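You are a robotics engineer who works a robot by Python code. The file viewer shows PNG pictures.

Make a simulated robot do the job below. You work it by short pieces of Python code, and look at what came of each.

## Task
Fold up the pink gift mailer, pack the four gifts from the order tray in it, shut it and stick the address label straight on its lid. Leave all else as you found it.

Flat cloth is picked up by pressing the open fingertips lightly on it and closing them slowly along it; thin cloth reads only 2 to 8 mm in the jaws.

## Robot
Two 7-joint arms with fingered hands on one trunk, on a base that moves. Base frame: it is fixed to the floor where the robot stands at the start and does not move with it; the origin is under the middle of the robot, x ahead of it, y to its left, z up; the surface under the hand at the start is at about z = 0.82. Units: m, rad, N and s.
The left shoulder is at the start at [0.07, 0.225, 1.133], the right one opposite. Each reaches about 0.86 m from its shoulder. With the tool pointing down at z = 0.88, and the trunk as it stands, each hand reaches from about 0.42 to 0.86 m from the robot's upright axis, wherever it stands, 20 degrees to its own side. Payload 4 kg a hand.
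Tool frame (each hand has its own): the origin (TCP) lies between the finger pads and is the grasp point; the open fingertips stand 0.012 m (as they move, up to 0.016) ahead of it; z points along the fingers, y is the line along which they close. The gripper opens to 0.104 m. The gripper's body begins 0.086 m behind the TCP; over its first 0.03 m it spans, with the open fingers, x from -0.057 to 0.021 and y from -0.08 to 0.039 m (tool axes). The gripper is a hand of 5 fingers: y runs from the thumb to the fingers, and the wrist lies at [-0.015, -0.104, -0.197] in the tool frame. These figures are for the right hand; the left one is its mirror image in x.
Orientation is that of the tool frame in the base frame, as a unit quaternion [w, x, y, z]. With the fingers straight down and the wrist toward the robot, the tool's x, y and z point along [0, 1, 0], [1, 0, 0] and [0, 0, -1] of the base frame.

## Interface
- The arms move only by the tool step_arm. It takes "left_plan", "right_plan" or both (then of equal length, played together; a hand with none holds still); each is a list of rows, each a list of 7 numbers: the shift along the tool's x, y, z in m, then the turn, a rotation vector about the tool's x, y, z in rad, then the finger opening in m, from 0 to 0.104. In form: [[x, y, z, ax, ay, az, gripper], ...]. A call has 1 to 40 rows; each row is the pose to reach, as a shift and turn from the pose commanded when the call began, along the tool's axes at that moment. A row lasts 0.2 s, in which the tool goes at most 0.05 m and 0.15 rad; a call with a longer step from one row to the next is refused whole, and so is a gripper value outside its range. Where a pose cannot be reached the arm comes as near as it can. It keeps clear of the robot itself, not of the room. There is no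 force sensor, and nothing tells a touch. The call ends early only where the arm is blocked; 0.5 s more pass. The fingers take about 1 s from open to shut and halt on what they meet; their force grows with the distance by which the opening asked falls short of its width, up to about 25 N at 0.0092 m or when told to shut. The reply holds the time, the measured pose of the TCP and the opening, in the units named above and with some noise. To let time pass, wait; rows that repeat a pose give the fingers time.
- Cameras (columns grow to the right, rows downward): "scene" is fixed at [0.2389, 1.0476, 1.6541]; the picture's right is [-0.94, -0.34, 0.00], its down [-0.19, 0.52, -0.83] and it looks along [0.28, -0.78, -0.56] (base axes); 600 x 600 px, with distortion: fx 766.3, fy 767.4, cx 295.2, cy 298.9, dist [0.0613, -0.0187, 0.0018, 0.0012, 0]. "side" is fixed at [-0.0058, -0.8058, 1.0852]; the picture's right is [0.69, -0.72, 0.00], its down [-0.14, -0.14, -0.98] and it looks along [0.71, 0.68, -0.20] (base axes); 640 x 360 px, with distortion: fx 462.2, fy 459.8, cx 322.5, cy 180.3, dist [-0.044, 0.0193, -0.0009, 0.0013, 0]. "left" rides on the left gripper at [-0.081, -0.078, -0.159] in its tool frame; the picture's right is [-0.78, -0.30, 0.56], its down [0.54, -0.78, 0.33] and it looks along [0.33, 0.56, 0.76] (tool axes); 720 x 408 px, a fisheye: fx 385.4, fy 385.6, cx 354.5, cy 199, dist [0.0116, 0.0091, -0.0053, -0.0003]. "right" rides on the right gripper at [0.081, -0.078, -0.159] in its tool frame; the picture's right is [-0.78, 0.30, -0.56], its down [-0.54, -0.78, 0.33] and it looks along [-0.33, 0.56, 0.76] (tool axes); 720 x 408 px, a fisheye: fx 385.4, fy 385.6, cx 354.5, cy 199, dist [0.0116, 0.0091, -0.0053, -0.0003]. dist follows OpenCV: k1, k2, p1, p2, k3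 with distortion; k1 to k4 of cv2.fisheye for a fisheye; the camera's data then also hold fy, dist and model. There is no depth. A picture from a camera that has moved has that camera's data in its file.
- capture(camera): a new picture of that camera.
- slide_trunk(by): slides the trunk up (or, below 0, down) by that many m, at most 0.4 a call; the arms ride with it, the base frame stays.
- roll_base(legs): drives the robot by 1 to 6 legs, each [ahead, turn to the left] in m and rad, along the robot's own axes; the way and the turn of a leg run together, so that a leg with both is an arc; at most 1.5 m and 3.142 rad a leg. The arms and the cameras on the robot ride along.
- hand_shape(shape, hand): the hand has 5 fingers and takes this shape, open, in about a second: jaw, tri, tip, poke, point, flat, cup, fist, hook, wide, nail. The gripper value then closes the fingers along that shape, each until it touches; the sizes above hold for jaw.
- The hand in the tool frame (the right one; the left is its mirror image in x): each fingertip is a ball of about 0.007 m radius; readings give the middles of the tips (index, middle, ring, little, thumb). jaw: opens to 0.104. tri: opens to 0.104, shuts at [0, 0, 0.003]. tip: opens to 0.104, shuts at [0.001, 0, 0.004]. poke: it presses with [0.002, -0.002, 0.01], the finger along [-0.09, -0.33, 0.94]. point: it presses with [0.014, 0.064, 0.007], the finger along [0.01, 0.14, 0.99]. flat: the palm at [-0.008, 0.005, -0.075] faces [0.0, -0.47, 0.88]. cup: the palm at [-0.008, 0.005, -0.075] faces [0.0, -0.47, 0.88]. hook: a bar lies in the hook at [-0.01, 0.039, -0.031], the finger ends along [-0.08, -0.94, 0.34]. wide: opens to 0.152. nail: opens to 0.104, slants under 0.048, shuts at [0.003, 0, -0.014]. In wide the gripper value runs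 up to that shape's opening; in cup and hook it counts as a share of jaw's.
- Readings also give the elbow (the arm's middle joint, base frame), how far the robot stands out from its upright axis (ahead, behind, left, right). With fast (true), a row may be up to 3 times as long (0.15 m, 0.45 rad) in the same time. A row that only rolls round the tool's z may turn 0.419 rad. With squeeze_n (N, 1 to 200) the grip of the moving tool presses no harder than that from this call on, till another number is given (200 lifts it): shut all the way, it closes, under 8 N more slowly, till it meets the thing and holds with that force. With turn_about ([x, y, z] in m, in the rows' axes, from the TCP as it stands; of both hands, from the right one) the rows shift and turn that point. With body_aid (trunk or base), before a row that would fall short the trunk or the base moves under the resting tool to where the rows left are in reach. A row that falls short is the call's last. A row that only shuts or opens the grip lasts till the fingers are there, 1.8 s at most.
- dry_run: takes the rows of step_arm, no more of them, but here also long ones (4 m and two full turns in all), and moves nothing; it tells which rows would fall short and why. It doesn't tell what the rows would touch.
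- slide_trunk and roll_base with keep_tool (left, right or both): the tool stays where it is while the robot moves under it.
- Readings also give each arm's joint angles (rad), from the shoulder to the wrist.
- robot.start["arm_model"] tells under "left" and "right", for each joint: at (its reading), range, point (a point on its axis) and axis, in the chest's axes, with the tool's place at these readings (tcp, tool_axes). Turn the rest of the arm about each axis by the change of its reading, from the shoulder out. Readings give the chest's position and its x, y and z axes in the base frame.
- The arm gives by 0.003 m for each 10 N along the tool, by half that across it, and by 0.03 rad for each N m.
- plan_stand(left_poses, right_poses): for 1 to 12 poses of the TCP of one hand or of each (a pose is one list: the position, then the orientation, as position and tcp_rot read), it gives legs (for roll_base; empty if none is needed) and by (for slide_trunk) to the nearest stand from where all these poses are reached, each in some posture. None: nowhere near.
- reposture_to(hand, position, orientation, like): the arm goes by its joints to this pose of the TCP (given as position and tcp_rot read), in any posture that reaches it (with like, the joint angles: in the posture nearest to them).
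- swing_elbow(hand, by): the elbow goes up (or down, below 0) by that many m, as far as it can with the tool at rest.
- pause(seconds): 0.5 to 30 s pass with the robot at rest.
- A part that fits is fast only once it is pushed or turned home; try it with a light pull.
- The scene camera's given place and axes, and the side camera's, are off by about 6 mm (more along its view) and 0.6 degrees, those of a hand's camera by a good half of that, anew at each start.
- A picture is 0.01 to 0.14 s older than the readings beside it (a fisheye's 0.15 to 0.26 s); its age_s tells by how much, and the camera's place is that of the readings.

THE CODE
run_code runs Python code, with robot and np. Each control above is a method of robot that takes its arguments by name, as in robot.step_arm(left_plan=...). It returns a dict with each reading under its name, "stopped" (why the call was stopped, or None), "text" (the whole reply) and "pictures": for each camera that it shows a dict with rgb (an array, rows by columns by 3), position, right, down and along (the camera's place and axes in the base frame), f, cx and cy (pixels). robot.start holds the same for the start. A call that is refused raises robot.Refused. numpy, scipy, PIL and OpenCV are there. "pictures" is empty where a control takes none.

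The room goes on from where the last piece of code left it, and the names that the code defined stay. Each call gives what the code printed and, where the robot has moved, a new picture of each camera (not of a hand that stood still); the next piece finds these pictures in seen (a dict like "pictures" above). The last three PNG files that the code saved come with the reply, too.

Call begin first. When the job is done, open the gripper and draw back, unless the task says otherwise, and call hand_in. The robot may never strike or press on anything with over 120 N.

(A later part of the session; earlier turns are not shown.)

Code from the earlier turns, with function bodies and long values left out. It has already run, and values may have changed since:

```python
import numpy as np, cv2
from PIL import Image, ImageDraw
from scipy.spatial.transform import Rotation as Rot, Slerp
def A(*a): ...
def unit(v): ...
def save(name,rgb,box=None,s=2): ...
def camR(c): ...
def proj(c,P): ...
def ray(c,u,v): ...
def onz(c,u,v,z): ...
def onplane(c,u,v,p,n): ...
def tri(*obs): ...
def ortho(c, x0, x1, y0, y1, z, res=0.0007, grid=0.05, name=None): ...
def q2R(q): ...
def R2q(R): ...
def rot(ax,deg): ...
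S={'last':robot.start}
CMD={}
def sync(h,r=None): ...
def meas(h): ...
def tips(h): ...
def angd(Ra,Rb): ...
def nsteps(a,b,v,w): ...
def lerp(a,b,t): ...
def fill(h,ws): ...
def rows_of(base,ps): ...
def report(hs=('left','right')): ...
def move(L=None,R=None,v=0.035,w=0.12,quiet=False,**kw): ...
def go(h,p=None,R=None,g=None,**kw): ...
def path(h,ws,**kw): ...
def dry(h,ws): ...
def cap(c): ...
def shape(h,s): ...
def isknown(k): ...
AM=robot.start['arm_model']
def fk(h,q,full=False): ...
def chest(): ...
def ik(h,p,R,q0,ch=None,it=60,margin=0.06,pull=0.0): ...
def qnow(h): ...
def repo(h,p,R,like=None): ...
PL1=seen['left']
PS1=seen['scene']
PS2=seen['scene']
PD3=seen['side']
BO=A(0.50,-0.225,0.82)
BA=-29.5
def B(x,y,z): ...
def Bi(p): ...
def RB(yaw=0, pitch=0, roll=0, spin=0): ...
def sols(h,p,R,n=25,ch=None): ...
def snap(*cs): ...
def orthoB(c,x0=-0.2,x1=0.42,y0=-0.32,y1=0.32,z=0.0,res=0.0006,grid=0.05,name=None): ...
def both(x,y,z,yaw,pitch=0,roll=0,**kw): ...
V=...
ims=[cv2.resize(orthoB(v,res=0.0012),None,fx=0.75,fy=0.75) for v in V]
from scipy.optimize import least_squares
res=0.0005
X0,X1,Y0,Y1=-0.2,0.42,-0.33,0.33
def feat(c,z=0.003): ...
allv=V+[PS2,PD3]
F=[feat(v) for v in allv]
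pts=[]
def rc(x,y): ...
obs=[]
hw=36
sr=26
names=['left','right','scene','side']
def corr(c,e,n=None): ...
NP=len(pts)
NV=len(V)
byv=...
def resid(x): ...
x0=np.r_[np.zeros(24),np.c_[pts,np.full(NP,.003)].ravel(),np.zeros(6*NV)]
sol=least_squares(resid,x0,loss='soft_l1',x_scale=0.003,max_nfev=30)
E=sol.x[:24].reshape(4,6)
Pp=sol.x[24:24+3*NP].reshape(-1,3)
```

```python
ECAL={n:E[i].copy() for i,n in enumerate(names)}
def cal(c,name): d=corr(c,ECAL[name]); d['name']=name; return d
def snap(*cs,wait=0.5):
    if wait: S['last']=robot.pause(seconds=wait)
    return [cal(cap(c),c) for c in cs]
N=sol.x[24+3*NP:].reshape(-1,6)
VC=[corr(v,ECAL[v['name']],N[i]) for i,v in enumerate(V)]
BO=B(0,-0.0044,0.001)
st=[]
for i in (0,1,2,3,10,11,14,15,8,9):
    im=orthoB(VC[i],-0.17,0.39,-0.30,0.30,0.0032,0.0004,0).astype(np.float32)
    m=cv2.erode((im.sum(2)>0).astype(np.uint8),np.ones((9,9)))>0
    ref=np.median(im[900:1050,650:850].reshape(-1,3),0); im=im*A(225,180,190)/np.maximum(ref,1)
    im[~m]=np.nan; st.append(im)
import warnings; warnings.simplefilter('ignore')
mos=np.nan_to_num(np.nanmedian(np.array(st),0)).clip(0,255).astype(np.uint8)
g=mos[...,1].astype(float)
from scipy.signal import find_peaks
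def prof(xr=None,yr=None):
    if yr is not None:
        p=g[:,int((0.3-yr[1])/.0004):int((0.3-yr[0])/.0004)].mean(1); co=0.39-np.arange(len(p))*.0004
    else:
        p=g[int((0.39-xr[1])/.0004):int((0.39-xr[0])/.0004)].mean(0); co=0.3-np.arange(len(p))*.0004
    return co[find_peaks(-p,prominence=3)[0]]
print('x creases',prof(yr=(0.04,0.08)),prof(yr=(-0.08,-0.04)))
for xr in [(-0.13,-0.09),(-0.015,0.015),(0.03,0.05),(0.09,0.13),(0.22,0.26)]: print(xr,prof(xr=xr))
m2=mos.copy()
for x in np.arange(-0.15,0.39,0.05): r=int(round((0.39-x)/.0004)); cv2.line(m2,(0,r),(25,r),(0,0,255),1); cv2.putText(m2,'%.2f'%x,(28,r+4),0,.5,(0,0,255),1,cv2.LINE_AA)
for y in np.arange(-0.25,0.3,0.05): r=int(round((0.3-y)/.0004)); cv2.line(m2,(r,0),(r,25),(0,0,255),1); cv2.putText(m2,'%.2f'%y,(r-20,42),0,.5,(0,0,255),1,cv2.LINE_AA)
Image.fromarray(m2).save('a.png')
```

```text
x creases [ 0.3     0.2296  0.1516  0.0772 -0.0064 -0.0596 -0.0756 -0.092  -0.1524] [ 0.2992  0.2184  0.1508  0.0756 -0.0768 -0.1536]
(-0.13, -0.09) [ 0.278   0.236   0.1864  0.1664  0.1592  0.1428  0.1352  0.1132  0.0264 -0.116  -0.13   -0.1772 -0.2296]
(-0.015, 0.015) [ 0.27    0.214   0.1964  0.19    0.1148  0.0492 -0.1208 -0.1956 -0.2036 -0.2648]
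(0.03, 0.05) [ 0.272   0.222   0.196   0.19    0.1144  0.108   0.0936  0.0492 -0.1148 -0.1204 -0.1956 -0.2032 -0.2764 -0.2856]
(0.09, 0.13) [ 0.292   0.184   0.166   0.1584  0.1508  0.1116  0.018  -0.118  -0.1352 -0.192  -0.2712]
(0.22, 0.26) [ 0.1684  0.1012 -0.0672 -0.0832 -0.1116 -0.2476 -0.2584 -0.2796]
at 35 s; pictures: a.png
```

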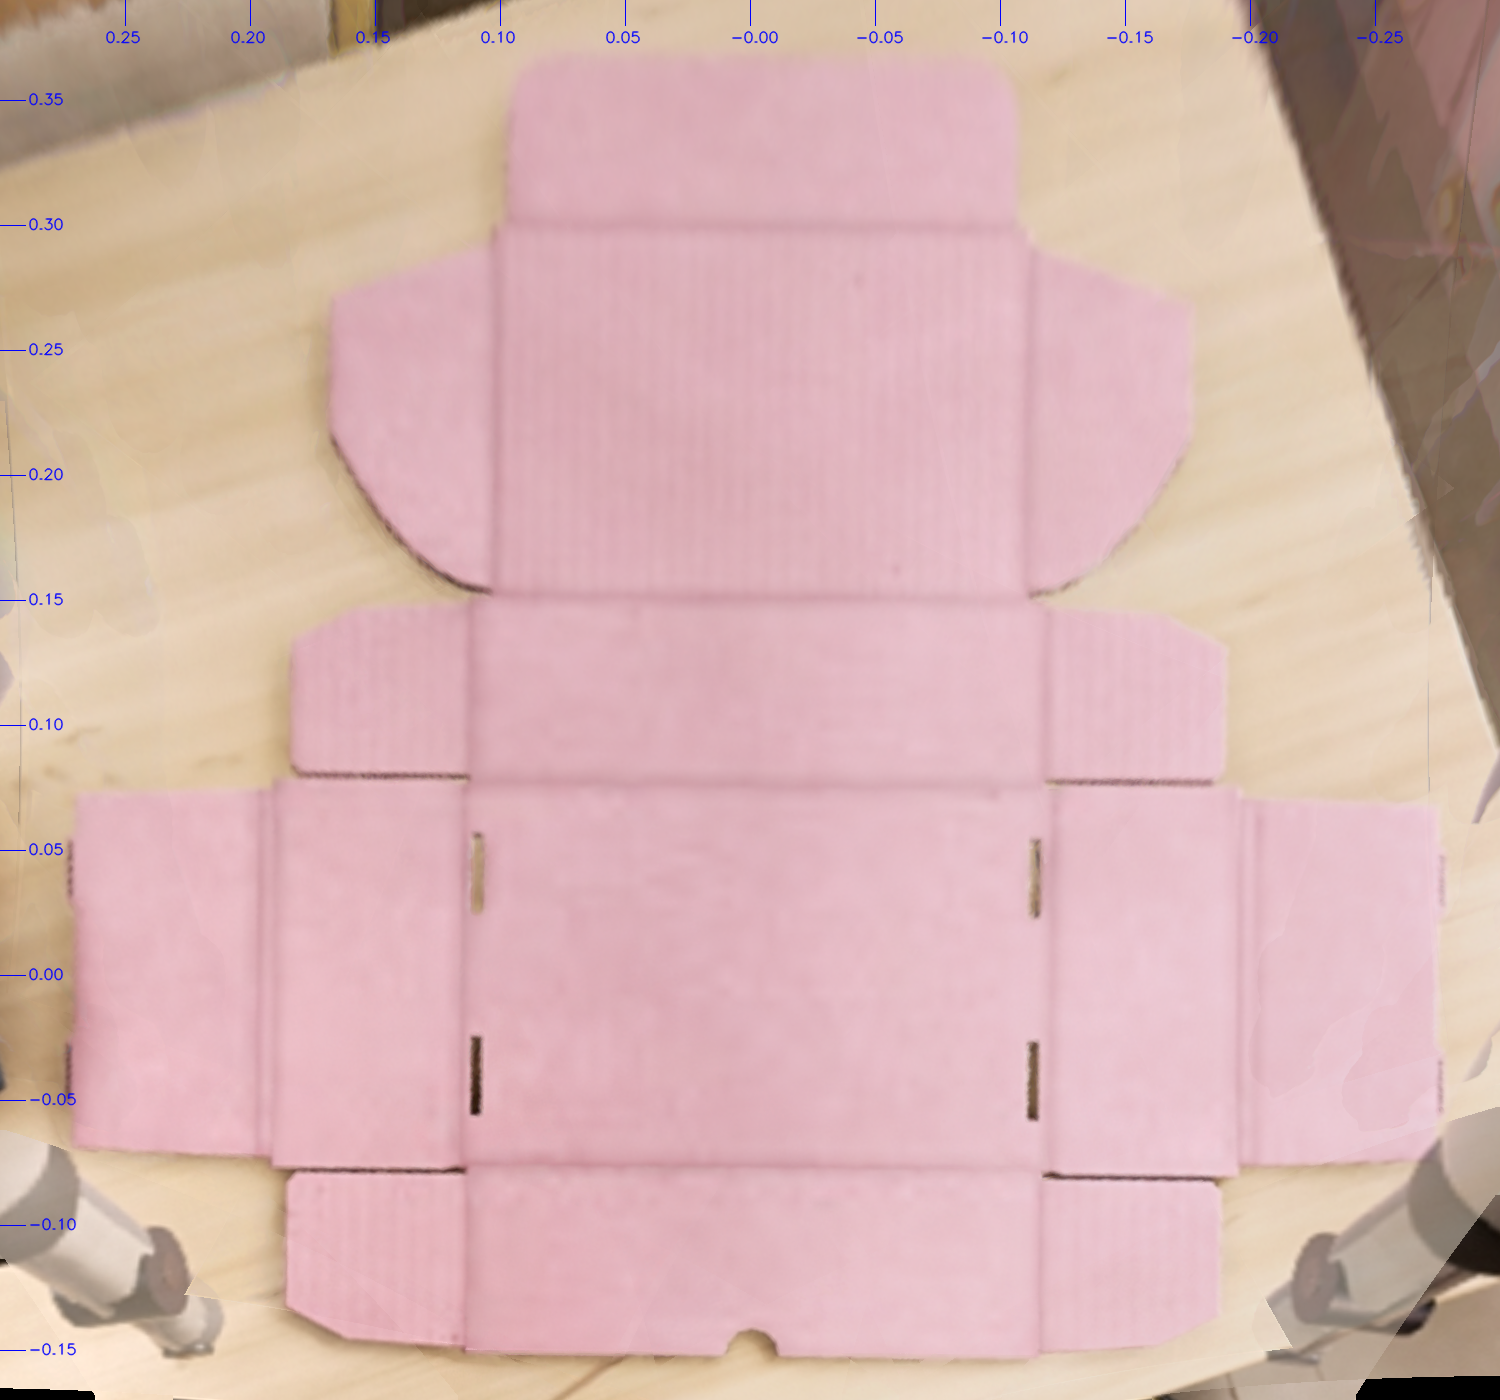

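```python
BO=B(0,-0.003,0); BA=-30.05
move(L=[(B(0.05,0.17,0.03+0.02),RB(-70,15))],R=[(B(0.0,-0.06,0.10),RB(0,0))])
shape('right','nail'); print(S['last']['right_fingertips'])
out=[]
for g in (0.104,0.048,0.02):
    go('right',g=g,quiet=True); c,d,e=snap('left','side','right'); print(g,S['last']['right_finger_gap'],S['last']['right_fingertips']); out.append((c,d,e))
Image.fromarray(np.vstack([np.hstack([o[0]['rgb'],o[2]['rgb']]) for o in out])).save('a.png')
```

```text
left at [ 0.6264 -0.1069  0.8699] err [ 1.6361  2.4283 -1.1   ] mm 0.1 deg gap 0.1035 q [ 0.59  0.42 -0.27  1.08  1.36 -1.32 -1.32]
right at [ 0.4677 -0.2828  0.923 ] err [1.3893 0.576  2.    ] mm 0.5 deg gap 0.1035 q [ 0.58  0.17 -0.84  1.73  0.05 -1.56  0.86]
[[0.001, 0.058, 0.0024], [-0.0082, -0.0033, -0.0457], [-0.0256, -0.007, -0.0518], [-0.0374, -0.0091, -0.057], [0.0, -0.0587, 0.0025]]
0.104 0.1039 [[0.0001, 0.0576, 0.002], [-0.0095, -0.0035, -0.047], [-0.0247, -0.0068, -0.0549], [-0.0362, -0.0077, -0.0609], [0.0005, -0.0602, 0.0025]]
0.048 0.0484 [[0.0013, 0.0307, -0.0145], [-0.0095, -0.0035, -0.047], [-0.0247, -0.0068, -0.0549], [-0.036, -0.0078, -0.0621], [0.001, -0.0323, -0.0145]]
0.02 0.0198 [[0.0035, 0.0169, -0.0128], [-0.0095, -0.0035, -0.047], [-0.0247, -0.0068, -0.0549], [-0.036, -0.0078, -0.0621], [0.0016, -0.0179, -0.0146]]
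at 44 s; pictures: scene, right, left, side, a.png
```

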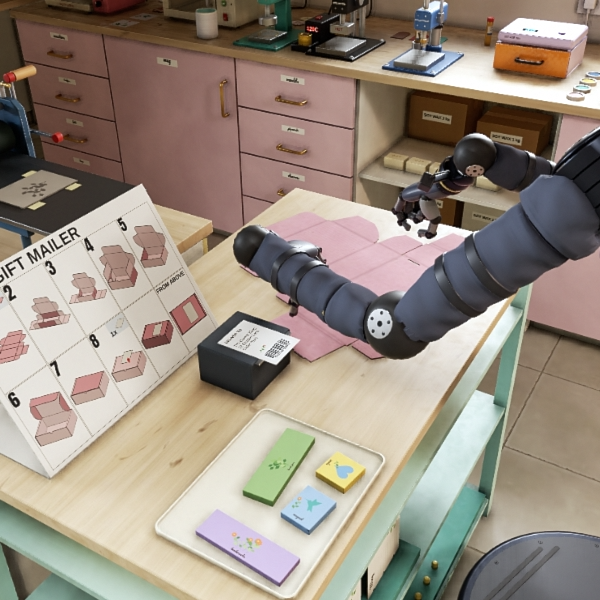

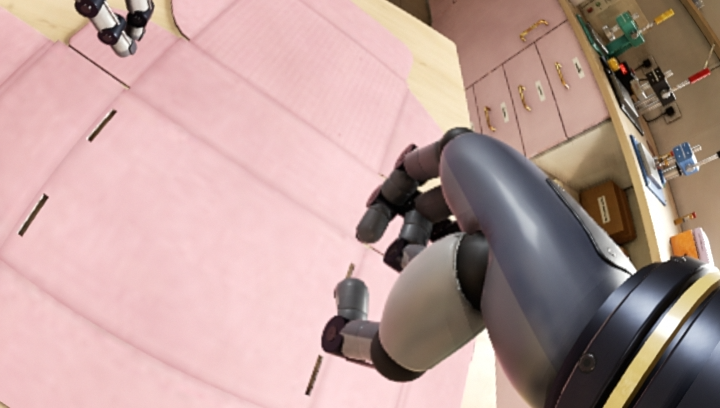

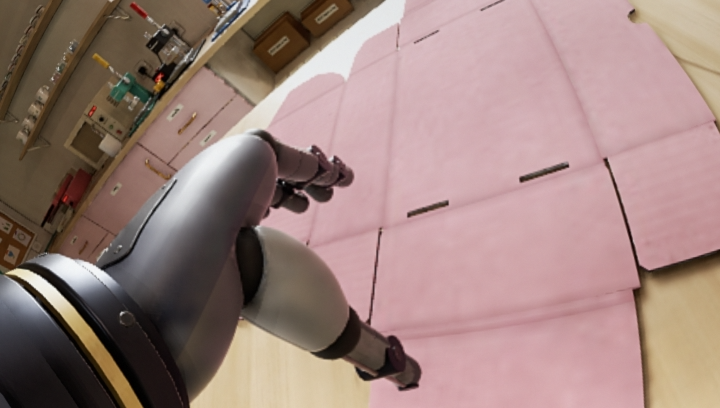

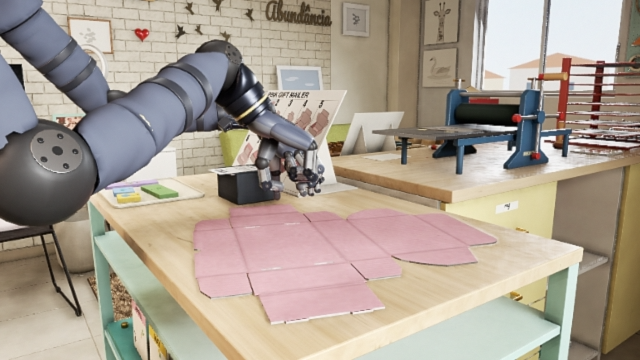

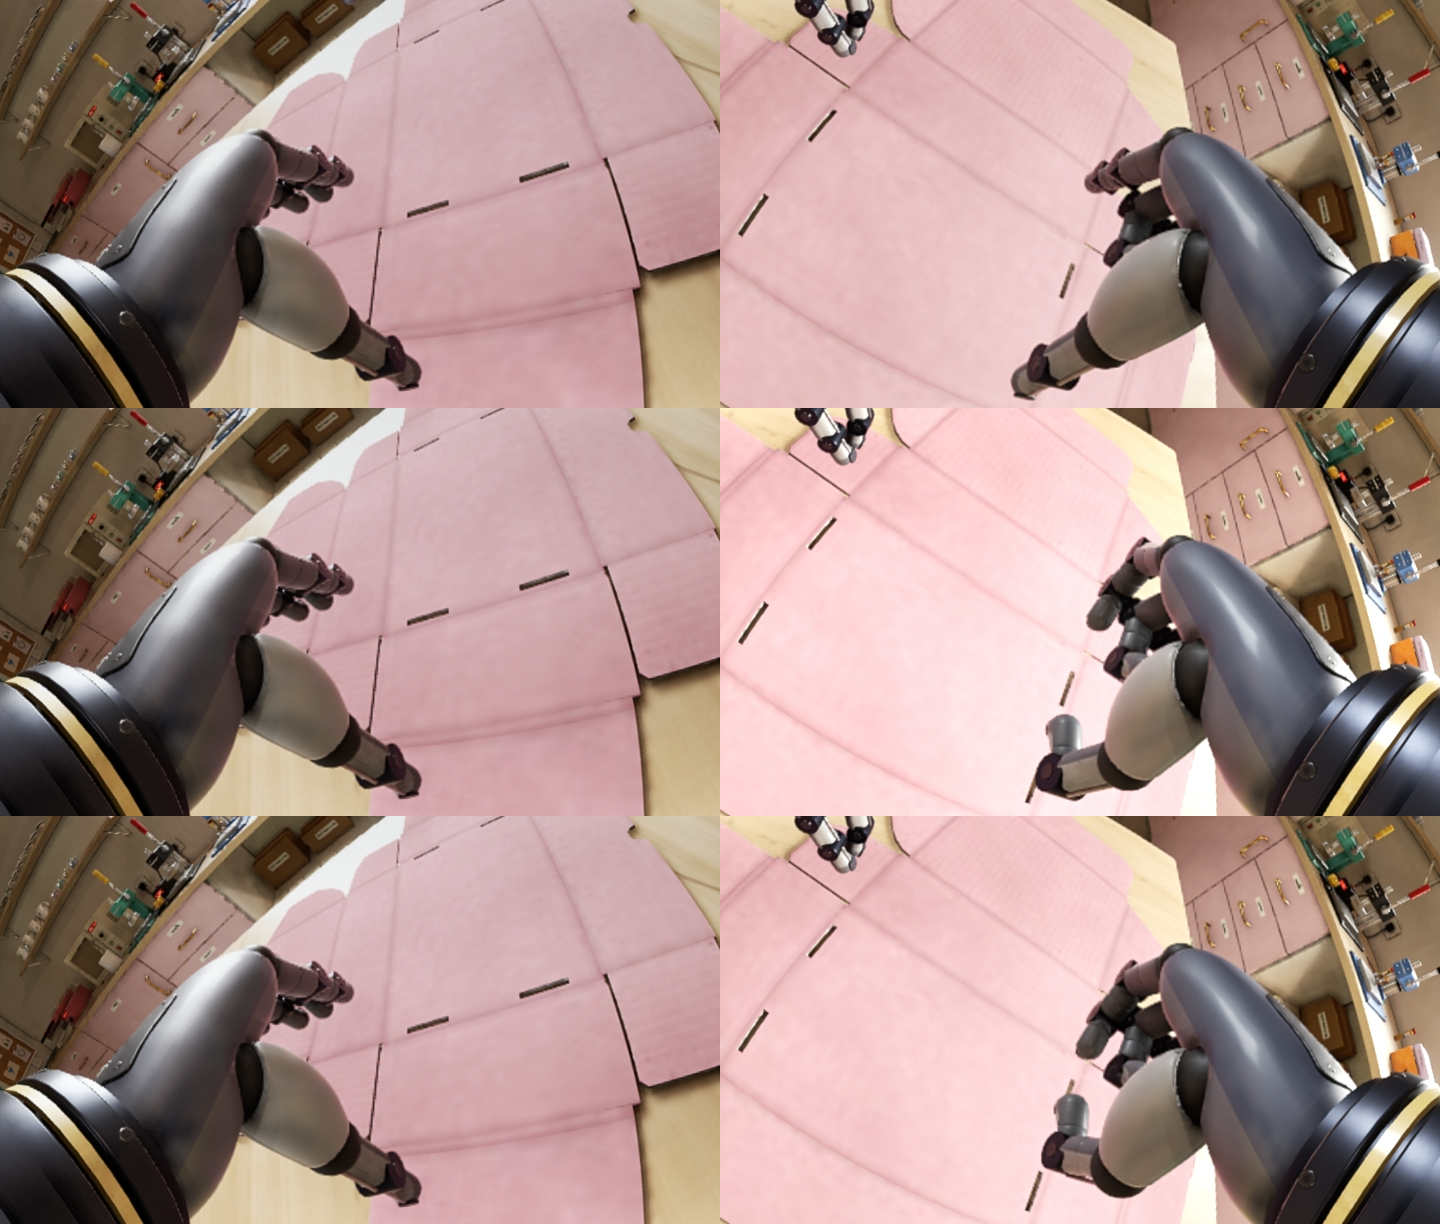

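```python
def vcam(c,target,width,size=(800,600)):
    a=unit(A(target)-c['position']); dist=np.linalg.norm(A(target)-c['position'])
    r=np.cross(a,[0,0,1.]); r=unit(r); d=np.cross(a,r); f=size[0]*dist/width
    u,v=np.meshgrid(np.arange(size[0])-size[0]/2,np.arange(size[1])-size[1]/2)
    P=c['position']+a+u[...,None]/f*r+v[...,None]/f*d
    uv=proj(c,P).astype(np.float32)
    return dict(position=c['position'],right=r,down=d,along=a,f=f,fy=f,cx=size[0]/2,cy=size[1]/2,dist=np.zeros(5),model='radial',rgb=cv2.remap(c['rgb'],uv[...,0],uv[...,1],cv2.INTER_CUBIC))
def show(name,*ims,cols=None):
    ims=[i['rgb'] if isinstance(i,dict) else i for i in ims]; cols=cols or len(ims)
    while len(ims)%cols: ims.append(ims[0]*0)
    Image.fromarray(np.vstack([np.hstack(ims[i:i+cols]) for i in range(0,len(ims),cols)])).save(name)
move(L=[(B(0.06,0.14,0.05),RB(-65,50))],R=[(B(0.0,-0.03,0.04),RB(0,0))])
out=[]
for g in (0.048,0.07,0.104):
    go('right',g=g,quiet=True); c,d=snap('left','side'); print(g,S['last']['right_finger_gap'],S['last']['right_fingertips']); t=meas('right')[0]+A(0,0,.03); out+=[vcam(c,t,0.2,(640,480)),vcam(d,t,0.2,(640,480))]
show('a.png',*out,cols=2)
```

```text
left at [ 0.6261 -0.134   0.8872] err [ 7.7028  6.3035 16.2   ] mm 2.3 deg gap 0.1036 q [ 0.55  0.28  0.04  0.76  1.78 -1.37 -1.84]
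right at [ 0.478  -0.2549  0.864 ] err [-3.3334  2.5083  3.    ] mm 0.4 deg gap 0.0198 q [ 0.54  0.11 -0.91  1.55 -0.03 -1.41  0.94]
0.048 0.0491 [[0.0009, 0.0309, -0.0135], [-0.0095, -0.0035, -0.047], [-0.0247, -0.0068, -0.0549], [-0.036, -0.0078, -0.0621], [0.0014, -0.0314, -0.0143]]
0.07 0.0707 [[0.0006, 0.0421, 0.0035], [-0.0095, -0.0035, -0.047], [-0.0247, -0.0068, -0.0549], [-0.036, -0.0078, -0.0621], [-0.0001, -0.0434, 0.0018]]
0.104 0.1012 [[-0.0003, 0.0562, 0.0033], [-0.0095, -0.0035, -0.047], [-0.0247, -0.0068, -0.0549], [-0.036, -0.0078, -0.0621], [0.0003, -0.0601, 0.0018]]
at 51 s; pictures: scene, right, left, side, a.png
```

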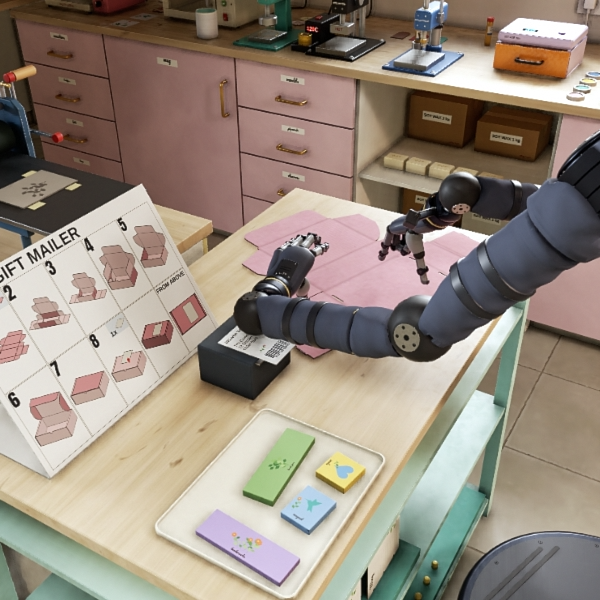

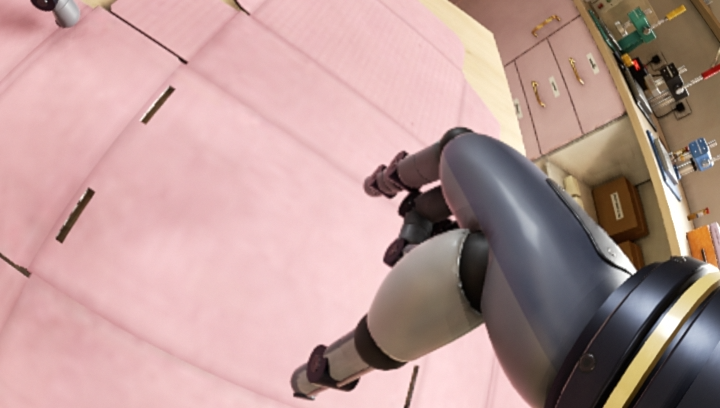

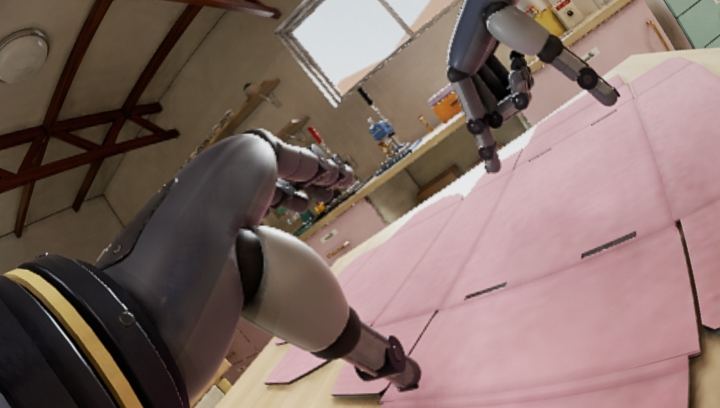

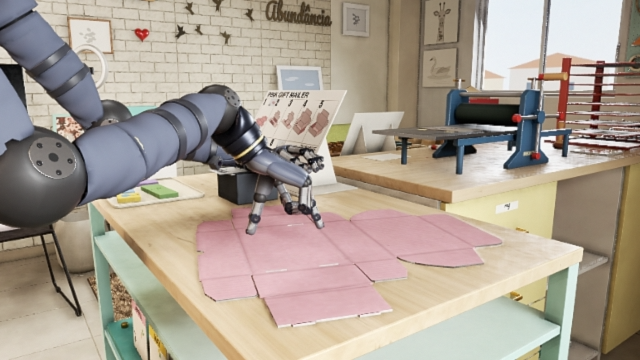

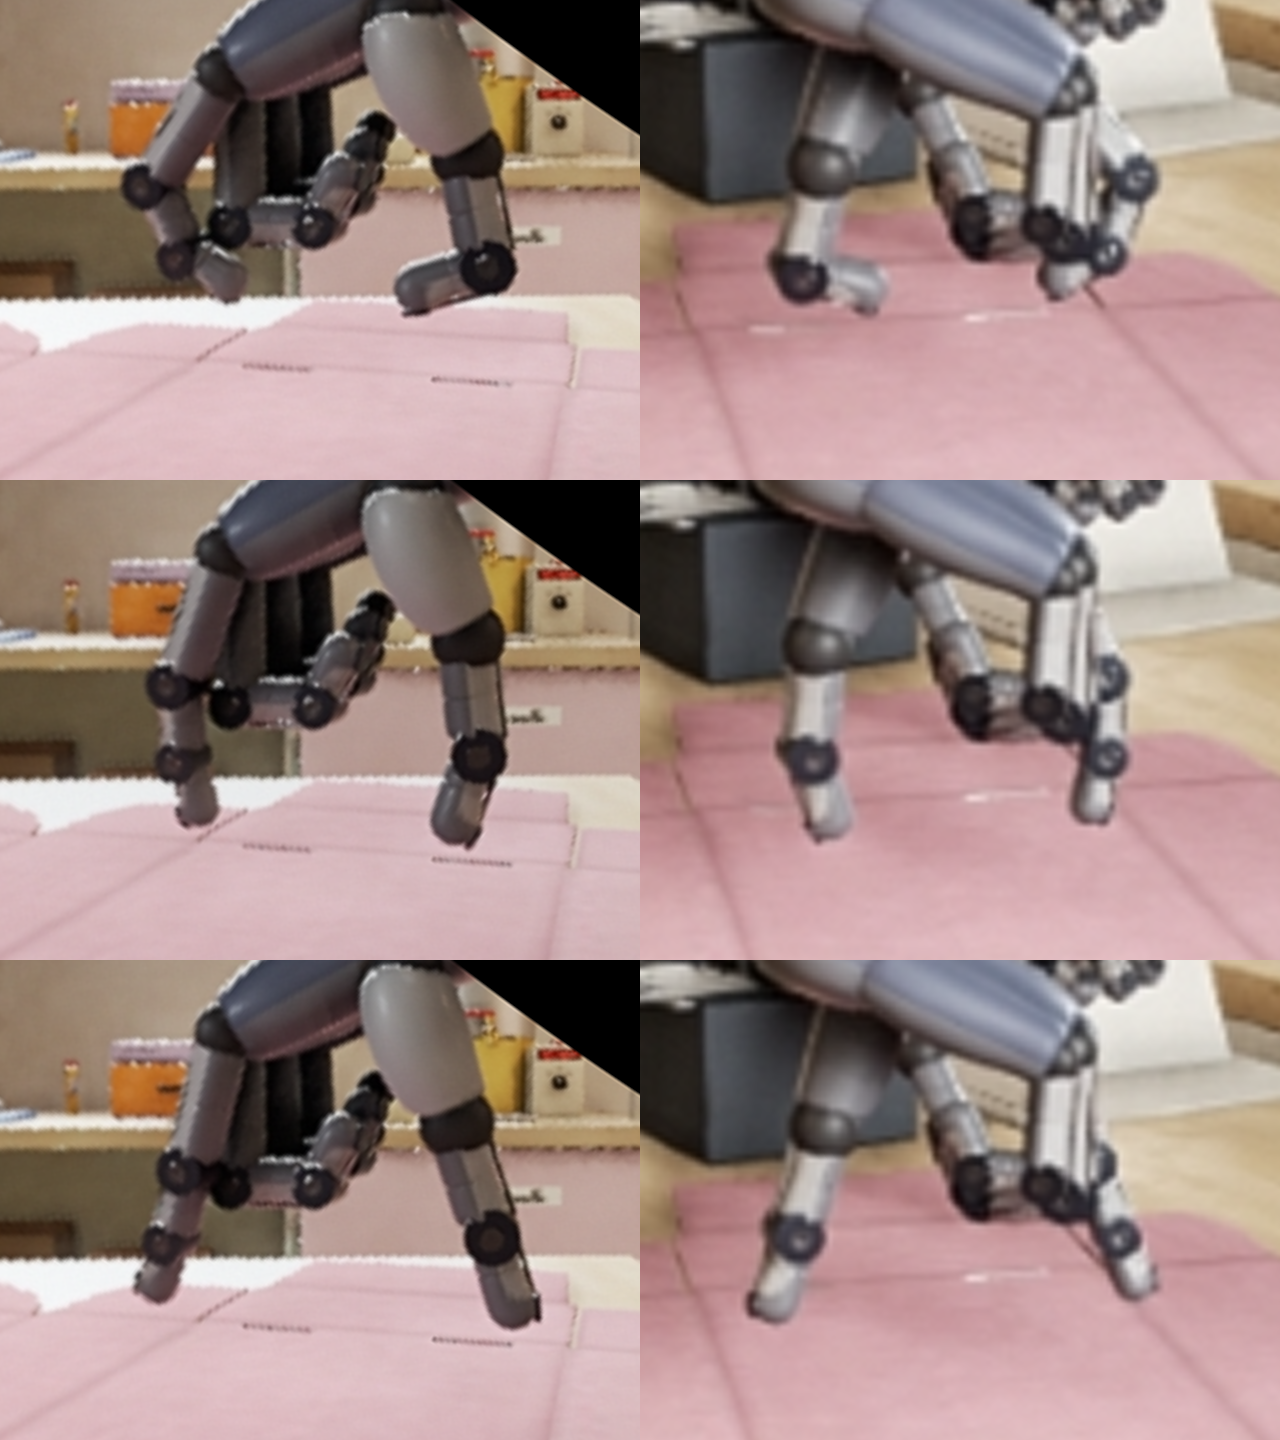

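```python
p,R=CMD['left'][:2]
path('left',[(p+A(0,0,0.12),R),(B(0.05,0.2,0.22),RB(0,10))])
go('right',B(0,-0.2,0.2),RB(-30,0))
c,d,e,f=snap('scene','side','left','right')
a=PS1['rgb'][290:410,180:320]; b=c['rgb'][290:410,180:320]
a2=PD3['rgb'][150:220,200:300]; b2=d['rgb'][150:220,200:300]
show('a.png',cv2.resize(a,(700,600),interpolation=cv2.INTER_CUBIC),cv2.resize(b,(700,600),interpolation=cv2.INTER_CUBIC),cv2.resize(a2,(700,600),interpolation=cv2.INTER_CUBIC),cv2.resize(b2,(700,600),interpolation=cv2.INTER_CUBIC),cols=2)
```

```text
left at [ 0.6404 -0.081   1.041 ] err [0.6134 2.3607 0.    ] mm 0.6 deg gap 0.1036 q [ 0.5   0.35 -0.18  1.92  0.28 -1.53  0.27]
right at [ 0.3987 -0.406   1.0195] err [ 2.495  -1.4416 -1.5   ] mm 0.2 deg gap 0.1012 q [ 0.64  0.28 -0.58  1.94 -0.   -2.01  1.02]
at 57 s; pictures: scene, right, left, side, a.png
```

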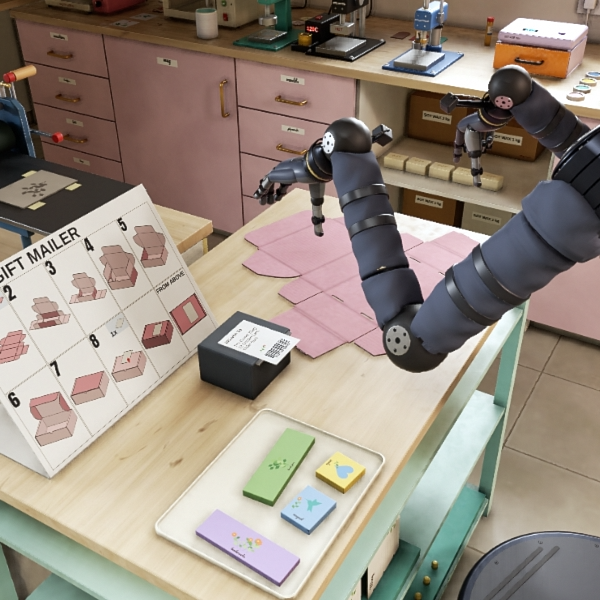

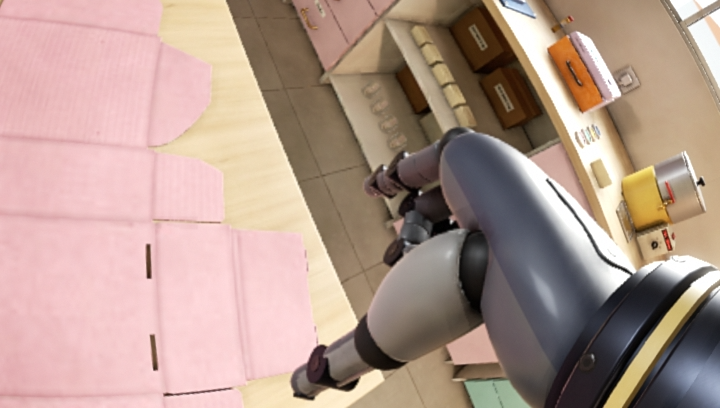

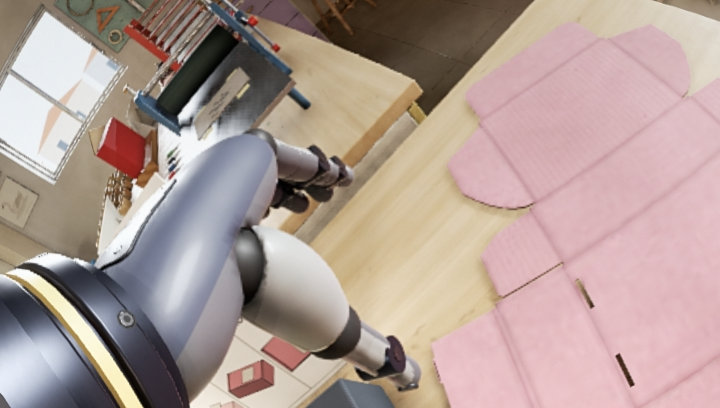

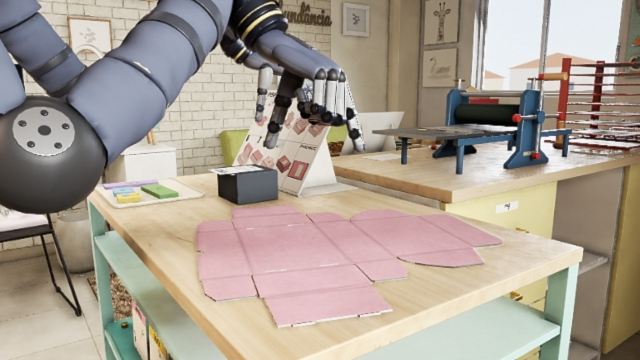

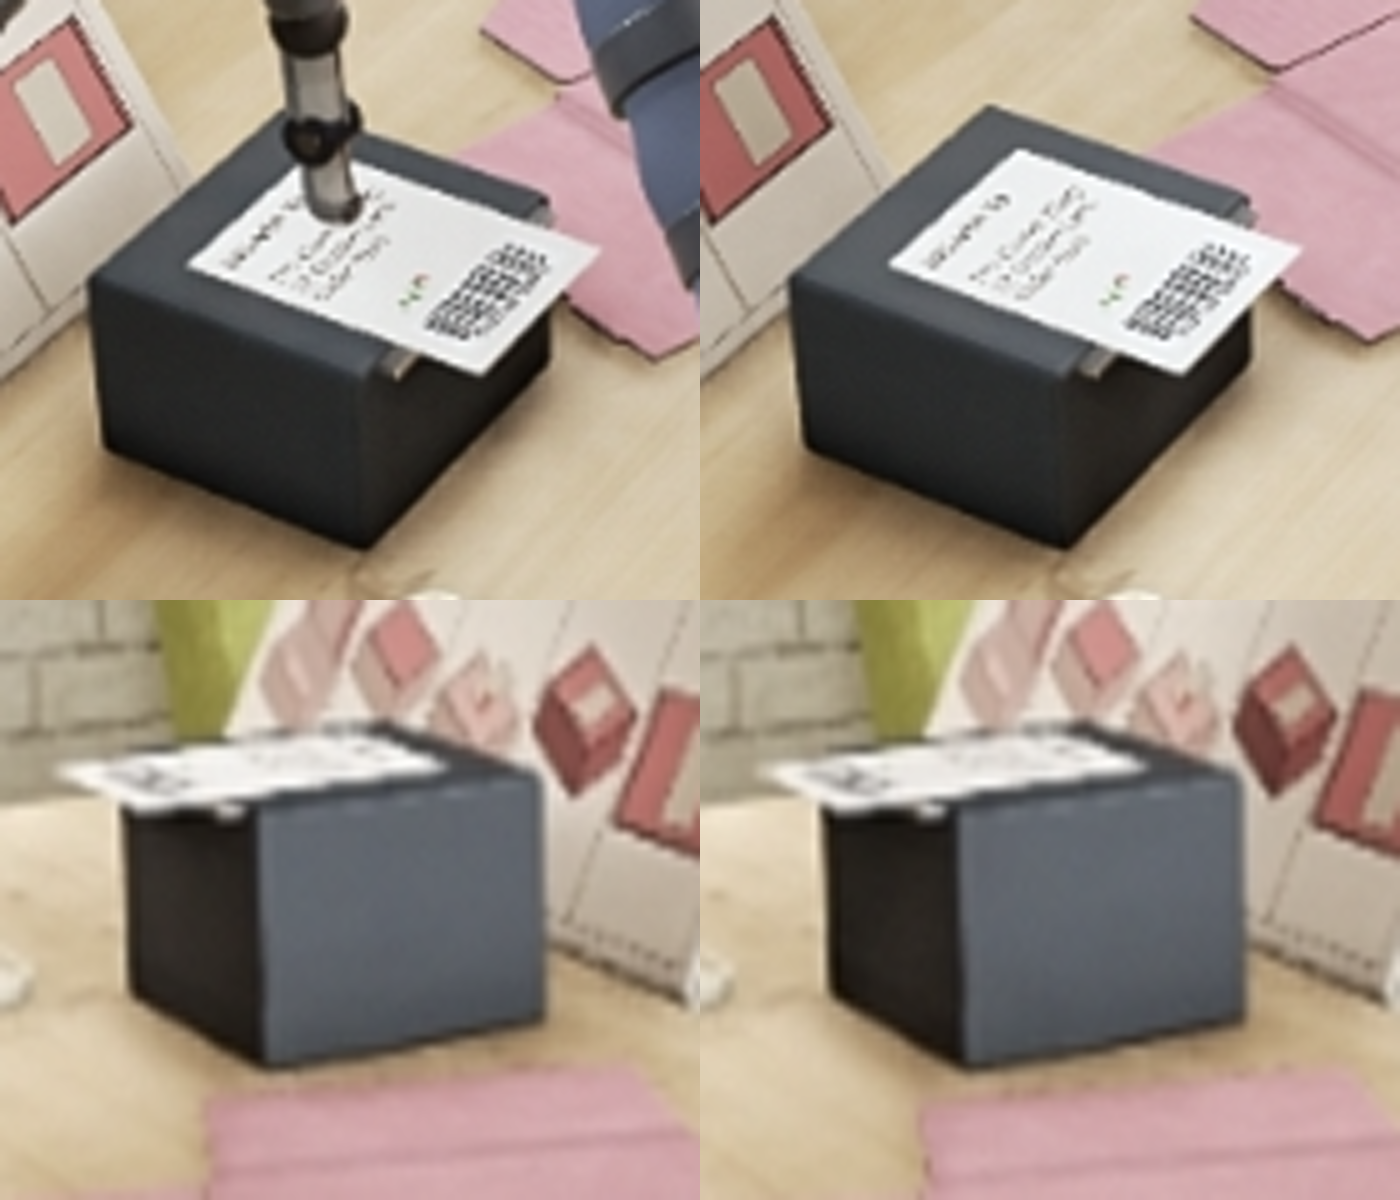

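```python
import time
t0=time.time(); rs=[robot.capture(camera='side') for i in range(8)]; print(time.time()-t0, rs[0]['clock'] if 'clock' in rs[0] else None, rs[-1].get('clock'), rs[0].keys())
if 'right_position' in rs[0]:
    print(np.array([r['right_position'] for r in rs]).std(0),np.array([r['right_position'] for r in rs]).mean(0)-CMD['right'][0]); print(np.array([r['right_tcp_rot'] for r in rs]).std(0))
cs=cal(PS2,'scene'); c=cal(seen['scene'],'scene'); cl=cal(PL1,'left')
b=onz(c,253,399.6,0.821); print('bottom',b)
for z in (0.885,0.89,0.895): print(z,onz(c,254,365.6,z))
for (u,v),(u2,v2) in [((198,346),(526,200)),((238,311),(647,148)),((217.6,343),(556,216)),((244,320),(640,180)),((300.4,339),(701,311)),((275,365),(601,351))]:
    print(tri((c,u,v),(cl,u2,v2)))
print('table',[onz(cs,*p,0.821) for p in [(297,188),(541,249)]],'card',[onz(cs,*p,0.821) for p in [(51,478),(217,330)]])
print('card top',tri((cs,142,184),(cal(PD3,'side'),347,90)))
```

```text
10.267857074737549 None None dict_keys(['stopped', 'text', 'taken', 'pictures'])
bottom [0.6298 0.1721 0.821 ]
0.885 [0.6298 0.1627 0.885 ]
0.89 [0.6273 0.1684 0.89  ]
0.895 [0.6247 0.1742 0.895 ]
(array([0.7393, 0.1453, 0.8859]), [0.0018, 0.0018])
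(array([0.7159, 0.0271, 0.8838]), [0.0003, 0.0003])
(array([0.7087, 0.1312, 0.8887]), [0.0005, 0.0005])
(array([0.693 , 0.0539, 0.8875]), [0.0002, 0.0002])
(array([0.5788, 0.0783, 0.8919]), [0.0013, 0.0013])
(array([0.5953, 0.1536, 0.8883]), [0.0016, 0.0016])
table [array([ 0.8317, -0.6109,  0.821 ]), array([ 0.2288, -0.4972,  0.821 ])] card [array([0.8414, 0.4278, 0.821 ]), array([0.7672, 0.0139, 0.821 ])]
card top (array([ 0.9086, -0.0166,  1.0832]), [0.0017, 0.0017])
at 57 s; pictures: none, as the robot has not moved
```

```python
lib3=r'''
ZT=0.821
TIPS={}
def hand_spheres(h,tp):
    m=A(1 if h=='right' else -1,1,1); tp=A(tp); L=[]
    for p,r,n in [((-.015,-.104,-.197),.05,'wrist'),((-.015,-.071,-.153),.045,'cuff'),((-.015,-.045,-.125),.036,'palm'),((0.003,-.005,-.10),.022,'palm'),((-.036,-.005,-.10),.022,'palm'),((.004,-.036,-.078),.019,'thumb0'),((.085,-.083,-.168),.024,'cam')]:
        L.append((A(p)*m,r,n))
    for x,y,z in [(.01,.033,-.078),(-.01,.033,-.078),(-.028,.029,-.078),(-.044,.022,-.08)]: L.append((A(x,y,z)*m,.012,'knuckle'))
    L.append((A(0,-.047,-.05)*m,.011,'thumb1'))
    for i,t in enumerate(tp): L.append((t,.007,'tip%d'%i))
    return L
def obb(c,ang,half): return (A(c),rot('z',ang),A(half))
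OBS={'table':obb((0.615,-0.06,ZT-0.2),-10.6,(0.308,0.52,0.2)),
     'printer':obb((0.662,0.101,0.855),-11.5,(0.072,0.064,0.035)),
     'tray':obb((0.52,0.345,ZT+0.008),-10.6,(0.11,0.14,0.012))}
_u=unit(A(0.9086,-0.0166,1.0832)-A(0.7672,0.0139,0.821)); _v=unit(A(0.8414,0.4278,0.821)-A(0.7672,0.0139,0.821)); _n=unit(np.cross(_v,_u)); _u=np.cross(_n,_v)
OBS['card']=(A(0.7672,0.0139,0.821)+_u*0.15+_v*0.21+_n*0.02,np.array([_v,_u,_n]).T,A(0.213,0.152,0.022))
def sdf(o,P):
    d=np.abs((P-o[0])@o[1])-o[2]; return np.linalg.norm(np.maximum(d,0),axis=-1)+np.minimum(d.max(-1),0)
def body(h,p,R,q=None,tp=None):
    L=[(p+R@c,r,n) for c,r,n in hand_spheres(h,S['last'][h+'_fingertips'] if tp is None else tp)]
    if q is not None:
        c,C=chest(); pts=fk(h,q,True)[2]@C.T+c
        L.append((pts[3],.062,'elbow'))
        for t in (.25,.5,.75): L.append((pts[3]+(pts[5]-pts[3])*t,.052,'fore'))
    return L
def check(h,ws,tp=None,verbose=True,q0=None,start=None):
    cur=start or CMD[h]; q=qnow(h) if q0 is None else q0; worst={}; emax=0; mmin=9; rg=A(AM[h]['range']); first=None
    old=CMD[h]; CMD[h]=cur; W=fill(h,ws); CMD[h]=old
    for i,w in enumerate(W):
        k=nsteps(cur,w,0.025,0.15)
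        for j in range(k):
            p=lerp(cur,w,(j+1)/k); q,e,_=ik(h,p[0],p[1],q,it=25,margin=0.02); emax=max(emax,e)
            if e>0.003 and first is None: first=i
            mmin=min(mmin,np.min(np.minimum(q-rg[:,0],rg[:,1]-q)))
            L=body(h,p[0],p[1],q,tp); P=np.array([l[0] for l in L]); r=np.array([l[1] for l in L])
            for on,o in OBS.items():
                d=sdf(o,P)-r
                for l,dd in zip(L,d):
                    key=(on,'tip' if l[2].startswith('tip') else 'body')
                    if key not in worst or dd<worst[key][0]: worst[key]=(round(float(dd),4),l[2],i)
        cur=w
    bad={k:v for k,v in worst.items() if v[0]<(-0.006 if k==('table','tip') else 0.006)}
    if verbose or bad: print(h,'check: ikerr %.4f (first %s) jointmargin %.2f'%(emax,first,mmin),'qend',q.round(2),{k:v for k,v in worst.items() if v[0]<0.025},'BAD' if bad else '')
    return not bad and emax<0.004
def smove(L=None,R=None,force=False,tpL=None,tpR=None,**kw):
    ok=True
    if L is not None: ok&=check('left',L,tpL,False)
    if R is not None: ok&=check('right',R,tpR,False)
    if not ok and not force:
        if L is not None: check('left',L,tpL)
        if R is not None: check('right',R,tpR)
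        raise RuntimeError('path check failed')
    if not move(L=L,R=R,**kw): raise RuntimeError('move ended early')
def sp(h,ws,**kw): return smove(**{h[0].upper():ws},**kw)
def sg(h,p=None,R=None,g=None,**kw): return sp(h,[(p,R,g)],**kw)
def avg(n=4):
    rs=[robot.pause(seconds=0.5) for i in range(n)]; S['last']=dict(rs[-1])
    for h in ('left','right'):
        S['last'][h+'_position']=np.mean([r[h+'_position'] for r in rs],0)
        S['last'][h+'_fingertips']=np.mean([r[h+'_fingertips'] for r in rs],0)
        S['last'][h+'_tcp_rot']=R2q(Rot.from_matrix([q2R(r[h+'_tcp_rot']) for r in rs]).mean().as_matrix())
    return rs
def resync(*hs,n=5):
    avg(n); report(hs)
    for h in hs: sync(h)
# wire model, box frame
TH=0.003
def hinge(p,ax,deg):
    T=np.eye(4); T[:3,:3]=rot(ax,deg); T[:3,3]=A(p)-T[:3,:3]@A(p); return T
ANG=dict(F=0,K=0,L=0,T=0,FL=0,FR=0,KL=0,KR=0,SL=0,SR=0,PL=0,PR=0,IL=0,IR=0,DL=0,DR=0)
def frames(a):
    z=TH/2; T={'base':np.eye(4)}
    T['F']=hinge((-.0765,0,z),(0,1,0),a['F']); T['K']=hinge((.0765,0,z),(0,-1,0),a['K'])
    T['L']=T['K']@hinge((.1512,0,z),(0,-1,0),a['L']); T['T']=T['L']@hinge((.2996,0,z),(0,-1,0),a['T'])
    for s,n in ((1,'L'),(-1,'R')):
        T['F'+n]=T['F']@hinge((0,s*.1147,z),(s,0,0),a['F'+n]); T['K'+n]=T['K']@hinge((0,s*.1147,z),(s,0,0),a['K'+n])
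        T['S'+n]=hinge((0,s*.1176,z),(s,0,0),a['S'+n]); T['P'+n]=T['S'+n]@hinge((0,s*.1928,z),(s,0,0),a['P'+n]); T['I'+n]=T['P'+n]@hinge((0,s*.1998,z),(s,0,0),a['I'+n])
        T['D'+n]=T['L']@hinge((0,s*.1064,z),(s,0,0),a['D'+n])
    return T
def rect(x0,x1,y0,y1): return [(x0,y0),(x1,y0),(x1,y1),(x0,y1)]
POLY={'base':rect(-.0765,.0765,-.1176,.1176),'F':[(-.0765,-.1147),(-.1515,-.1147),(-.1515,-.01),(-.1425,-.004),(-.1425,.004),(-.1515,.01),(-.1515,.1147),(-.0765,.1147)],'K':rect(.0765,.1512,-.1147,.1147),'L':rect(.1512,.2996,-.1064,.1064),
      'T':[(.2996,-.1015),(.35,-.1015),(.362,-.096),(.367,-.085),(.367,.085),(.362,.096),(.35,.1015),(.2996,.1015)]}
for s,n in ((1,'L'),(-1,'R')):
    e=[(.079,.1147),(.079,.183),(.083,.1865),(.133,.1865),(.146,.162),(.148,.1147)]
    POLY['K'+n]=[(x,s*y) for x,y in e]; POLY['F'+n]=[(-x,s*y) for x,y in e]
    POLY['S'+n]=rect(-.0775,.0775,s*.1176,s*.1928); POLY['P'+n]=rect(-.073,.073,s*.1928,s*.1998)
    POLY['I'+n]=[(-.073,s*.1998),(.073,s*.1998),(.070,s*.2725),(-.070,s*.2725)]
    POLY['D'+n]=[(x,s*y) for x,y in [(.153,.1064),(.156,.122),(.168,.14),(.19,.158),(.215,.172),(.269,.172),(.292,.1064)]]
def pt(panel,x,y,z=TH/2,a=None): return (frames(a or ANG)[panel]@A(x,y,z,1))[:3]
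def Bw(P): return BO+np.asarray(P)@rot('z',BA).T
def wire(c,a=None,col=(0,0,255),only=None):
    a={**ANG,**(a or {})}; T=frames(a); im=c['rgb'].copy()
    items=list(POLY.items())+[('base',rect(sx*.025,sx*.056,sy*.109,sy*.114)) for sx in (1,-1) for sy in (1,-1)]
    for k,pl in items:
        if only and k not in only: continue
        pl=A(pl); pl=np.vstack([pl,pl[:1]]); pl=np.vstack([np.linspace(pl[i],pl[i+1],6) for i in range(len(pl)-1)])
        P=np.c_[pl,np.full(len(pl),TH),np.ones(len(pl))]@T[k].T; uv=proj(c,Bw(P[:,:3]))
        for i in range(len(uv)-1):
            if np.abs(uv[i:i+2]).max()<5000: cv2.line(im,tuple((uv[i]*16).astype(int)),tuple((uv[i+1]*16).astype(int)),col,1,cv2.LINE_AA,4)
    return cv2.addWeighted(im,.6,c['rgb'],.4,0)
def big(c,s=2):
    d=dict(c); d['rgb']=cv2.resize(c['rgb'],None,fx=s,fy=s,interpolation=cv2.INTER_CUBIC)
    d['f']=c['f']*s; d['fy']=c['fy']*s; d['cx']=(c['cx']+.5)*s-.5; d['cy']=(c['cy']+.5)*s-.5; return d
def fitpose(obs):
    # obs: (cam,u,v,(x,y,z) in box frame)
    global BO,BA
    def f(x):
        return np.concatenate([proj(c,A(x[0],x[1],ZT)+rot('z',x[2])@A(p))-A(u,v) for c,u,v,p in obs])
    s=least_squares(f,[BO[0],BO[1],BA]); BO=A(s.x[0],s.x[1],ZT); BA=s.x[2]; print('pose',BO,BA,'res',s.fun.round(1))
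'''
open('lib3.py','w').write(lib3); exec(lib3)
t0=time.time(); rs=avg(6); print(time.time()-t0); print(np.array([r['right_position'] for r in rs]).std(0)); report()
cl,cr=cal(seen['left'],'left'),cal(seen['right'],'right')
fitpose([(cl,584.5,293,(0.0405,0.1114,TH)),(cl,624.5,370,(-0.0405,0.1114,TH)),(cr,149,261,(0.0405,-0.1114,TH)),(cr,154,352,(-0.0405,-0.1114,TH))])
show('a.png',wire(big(cl)),wire(big(cr)),cols=1)
```

```text
4.099352598190308
[0. 0. 0.]
left at [ 0.6403 -0.0812  1.0409] err [ 0.5134  2.1273 -0.1   ] mm 0.5 deg gap 0.1036 q [ 0.5   0.35 -0.18  1.92  0.28 -1.53  0.27]
right at [ 0.3987 -0.406   1.0193] err [ 2.495 -1.475 -1.7  ] mm 0.2 deg gap 0.1012 q [ 0.64  0.28 -0.58  1.93 -0.   -2.01  1.02]
pose [ 0.4959 -0.2415  0.821 ] -29.966081390284323 res [-0.1  0.3 -0.3 -0.1  0.1 -0.1  0.3  0.1]
at 60 s; pictures: scene, side, a.png
```

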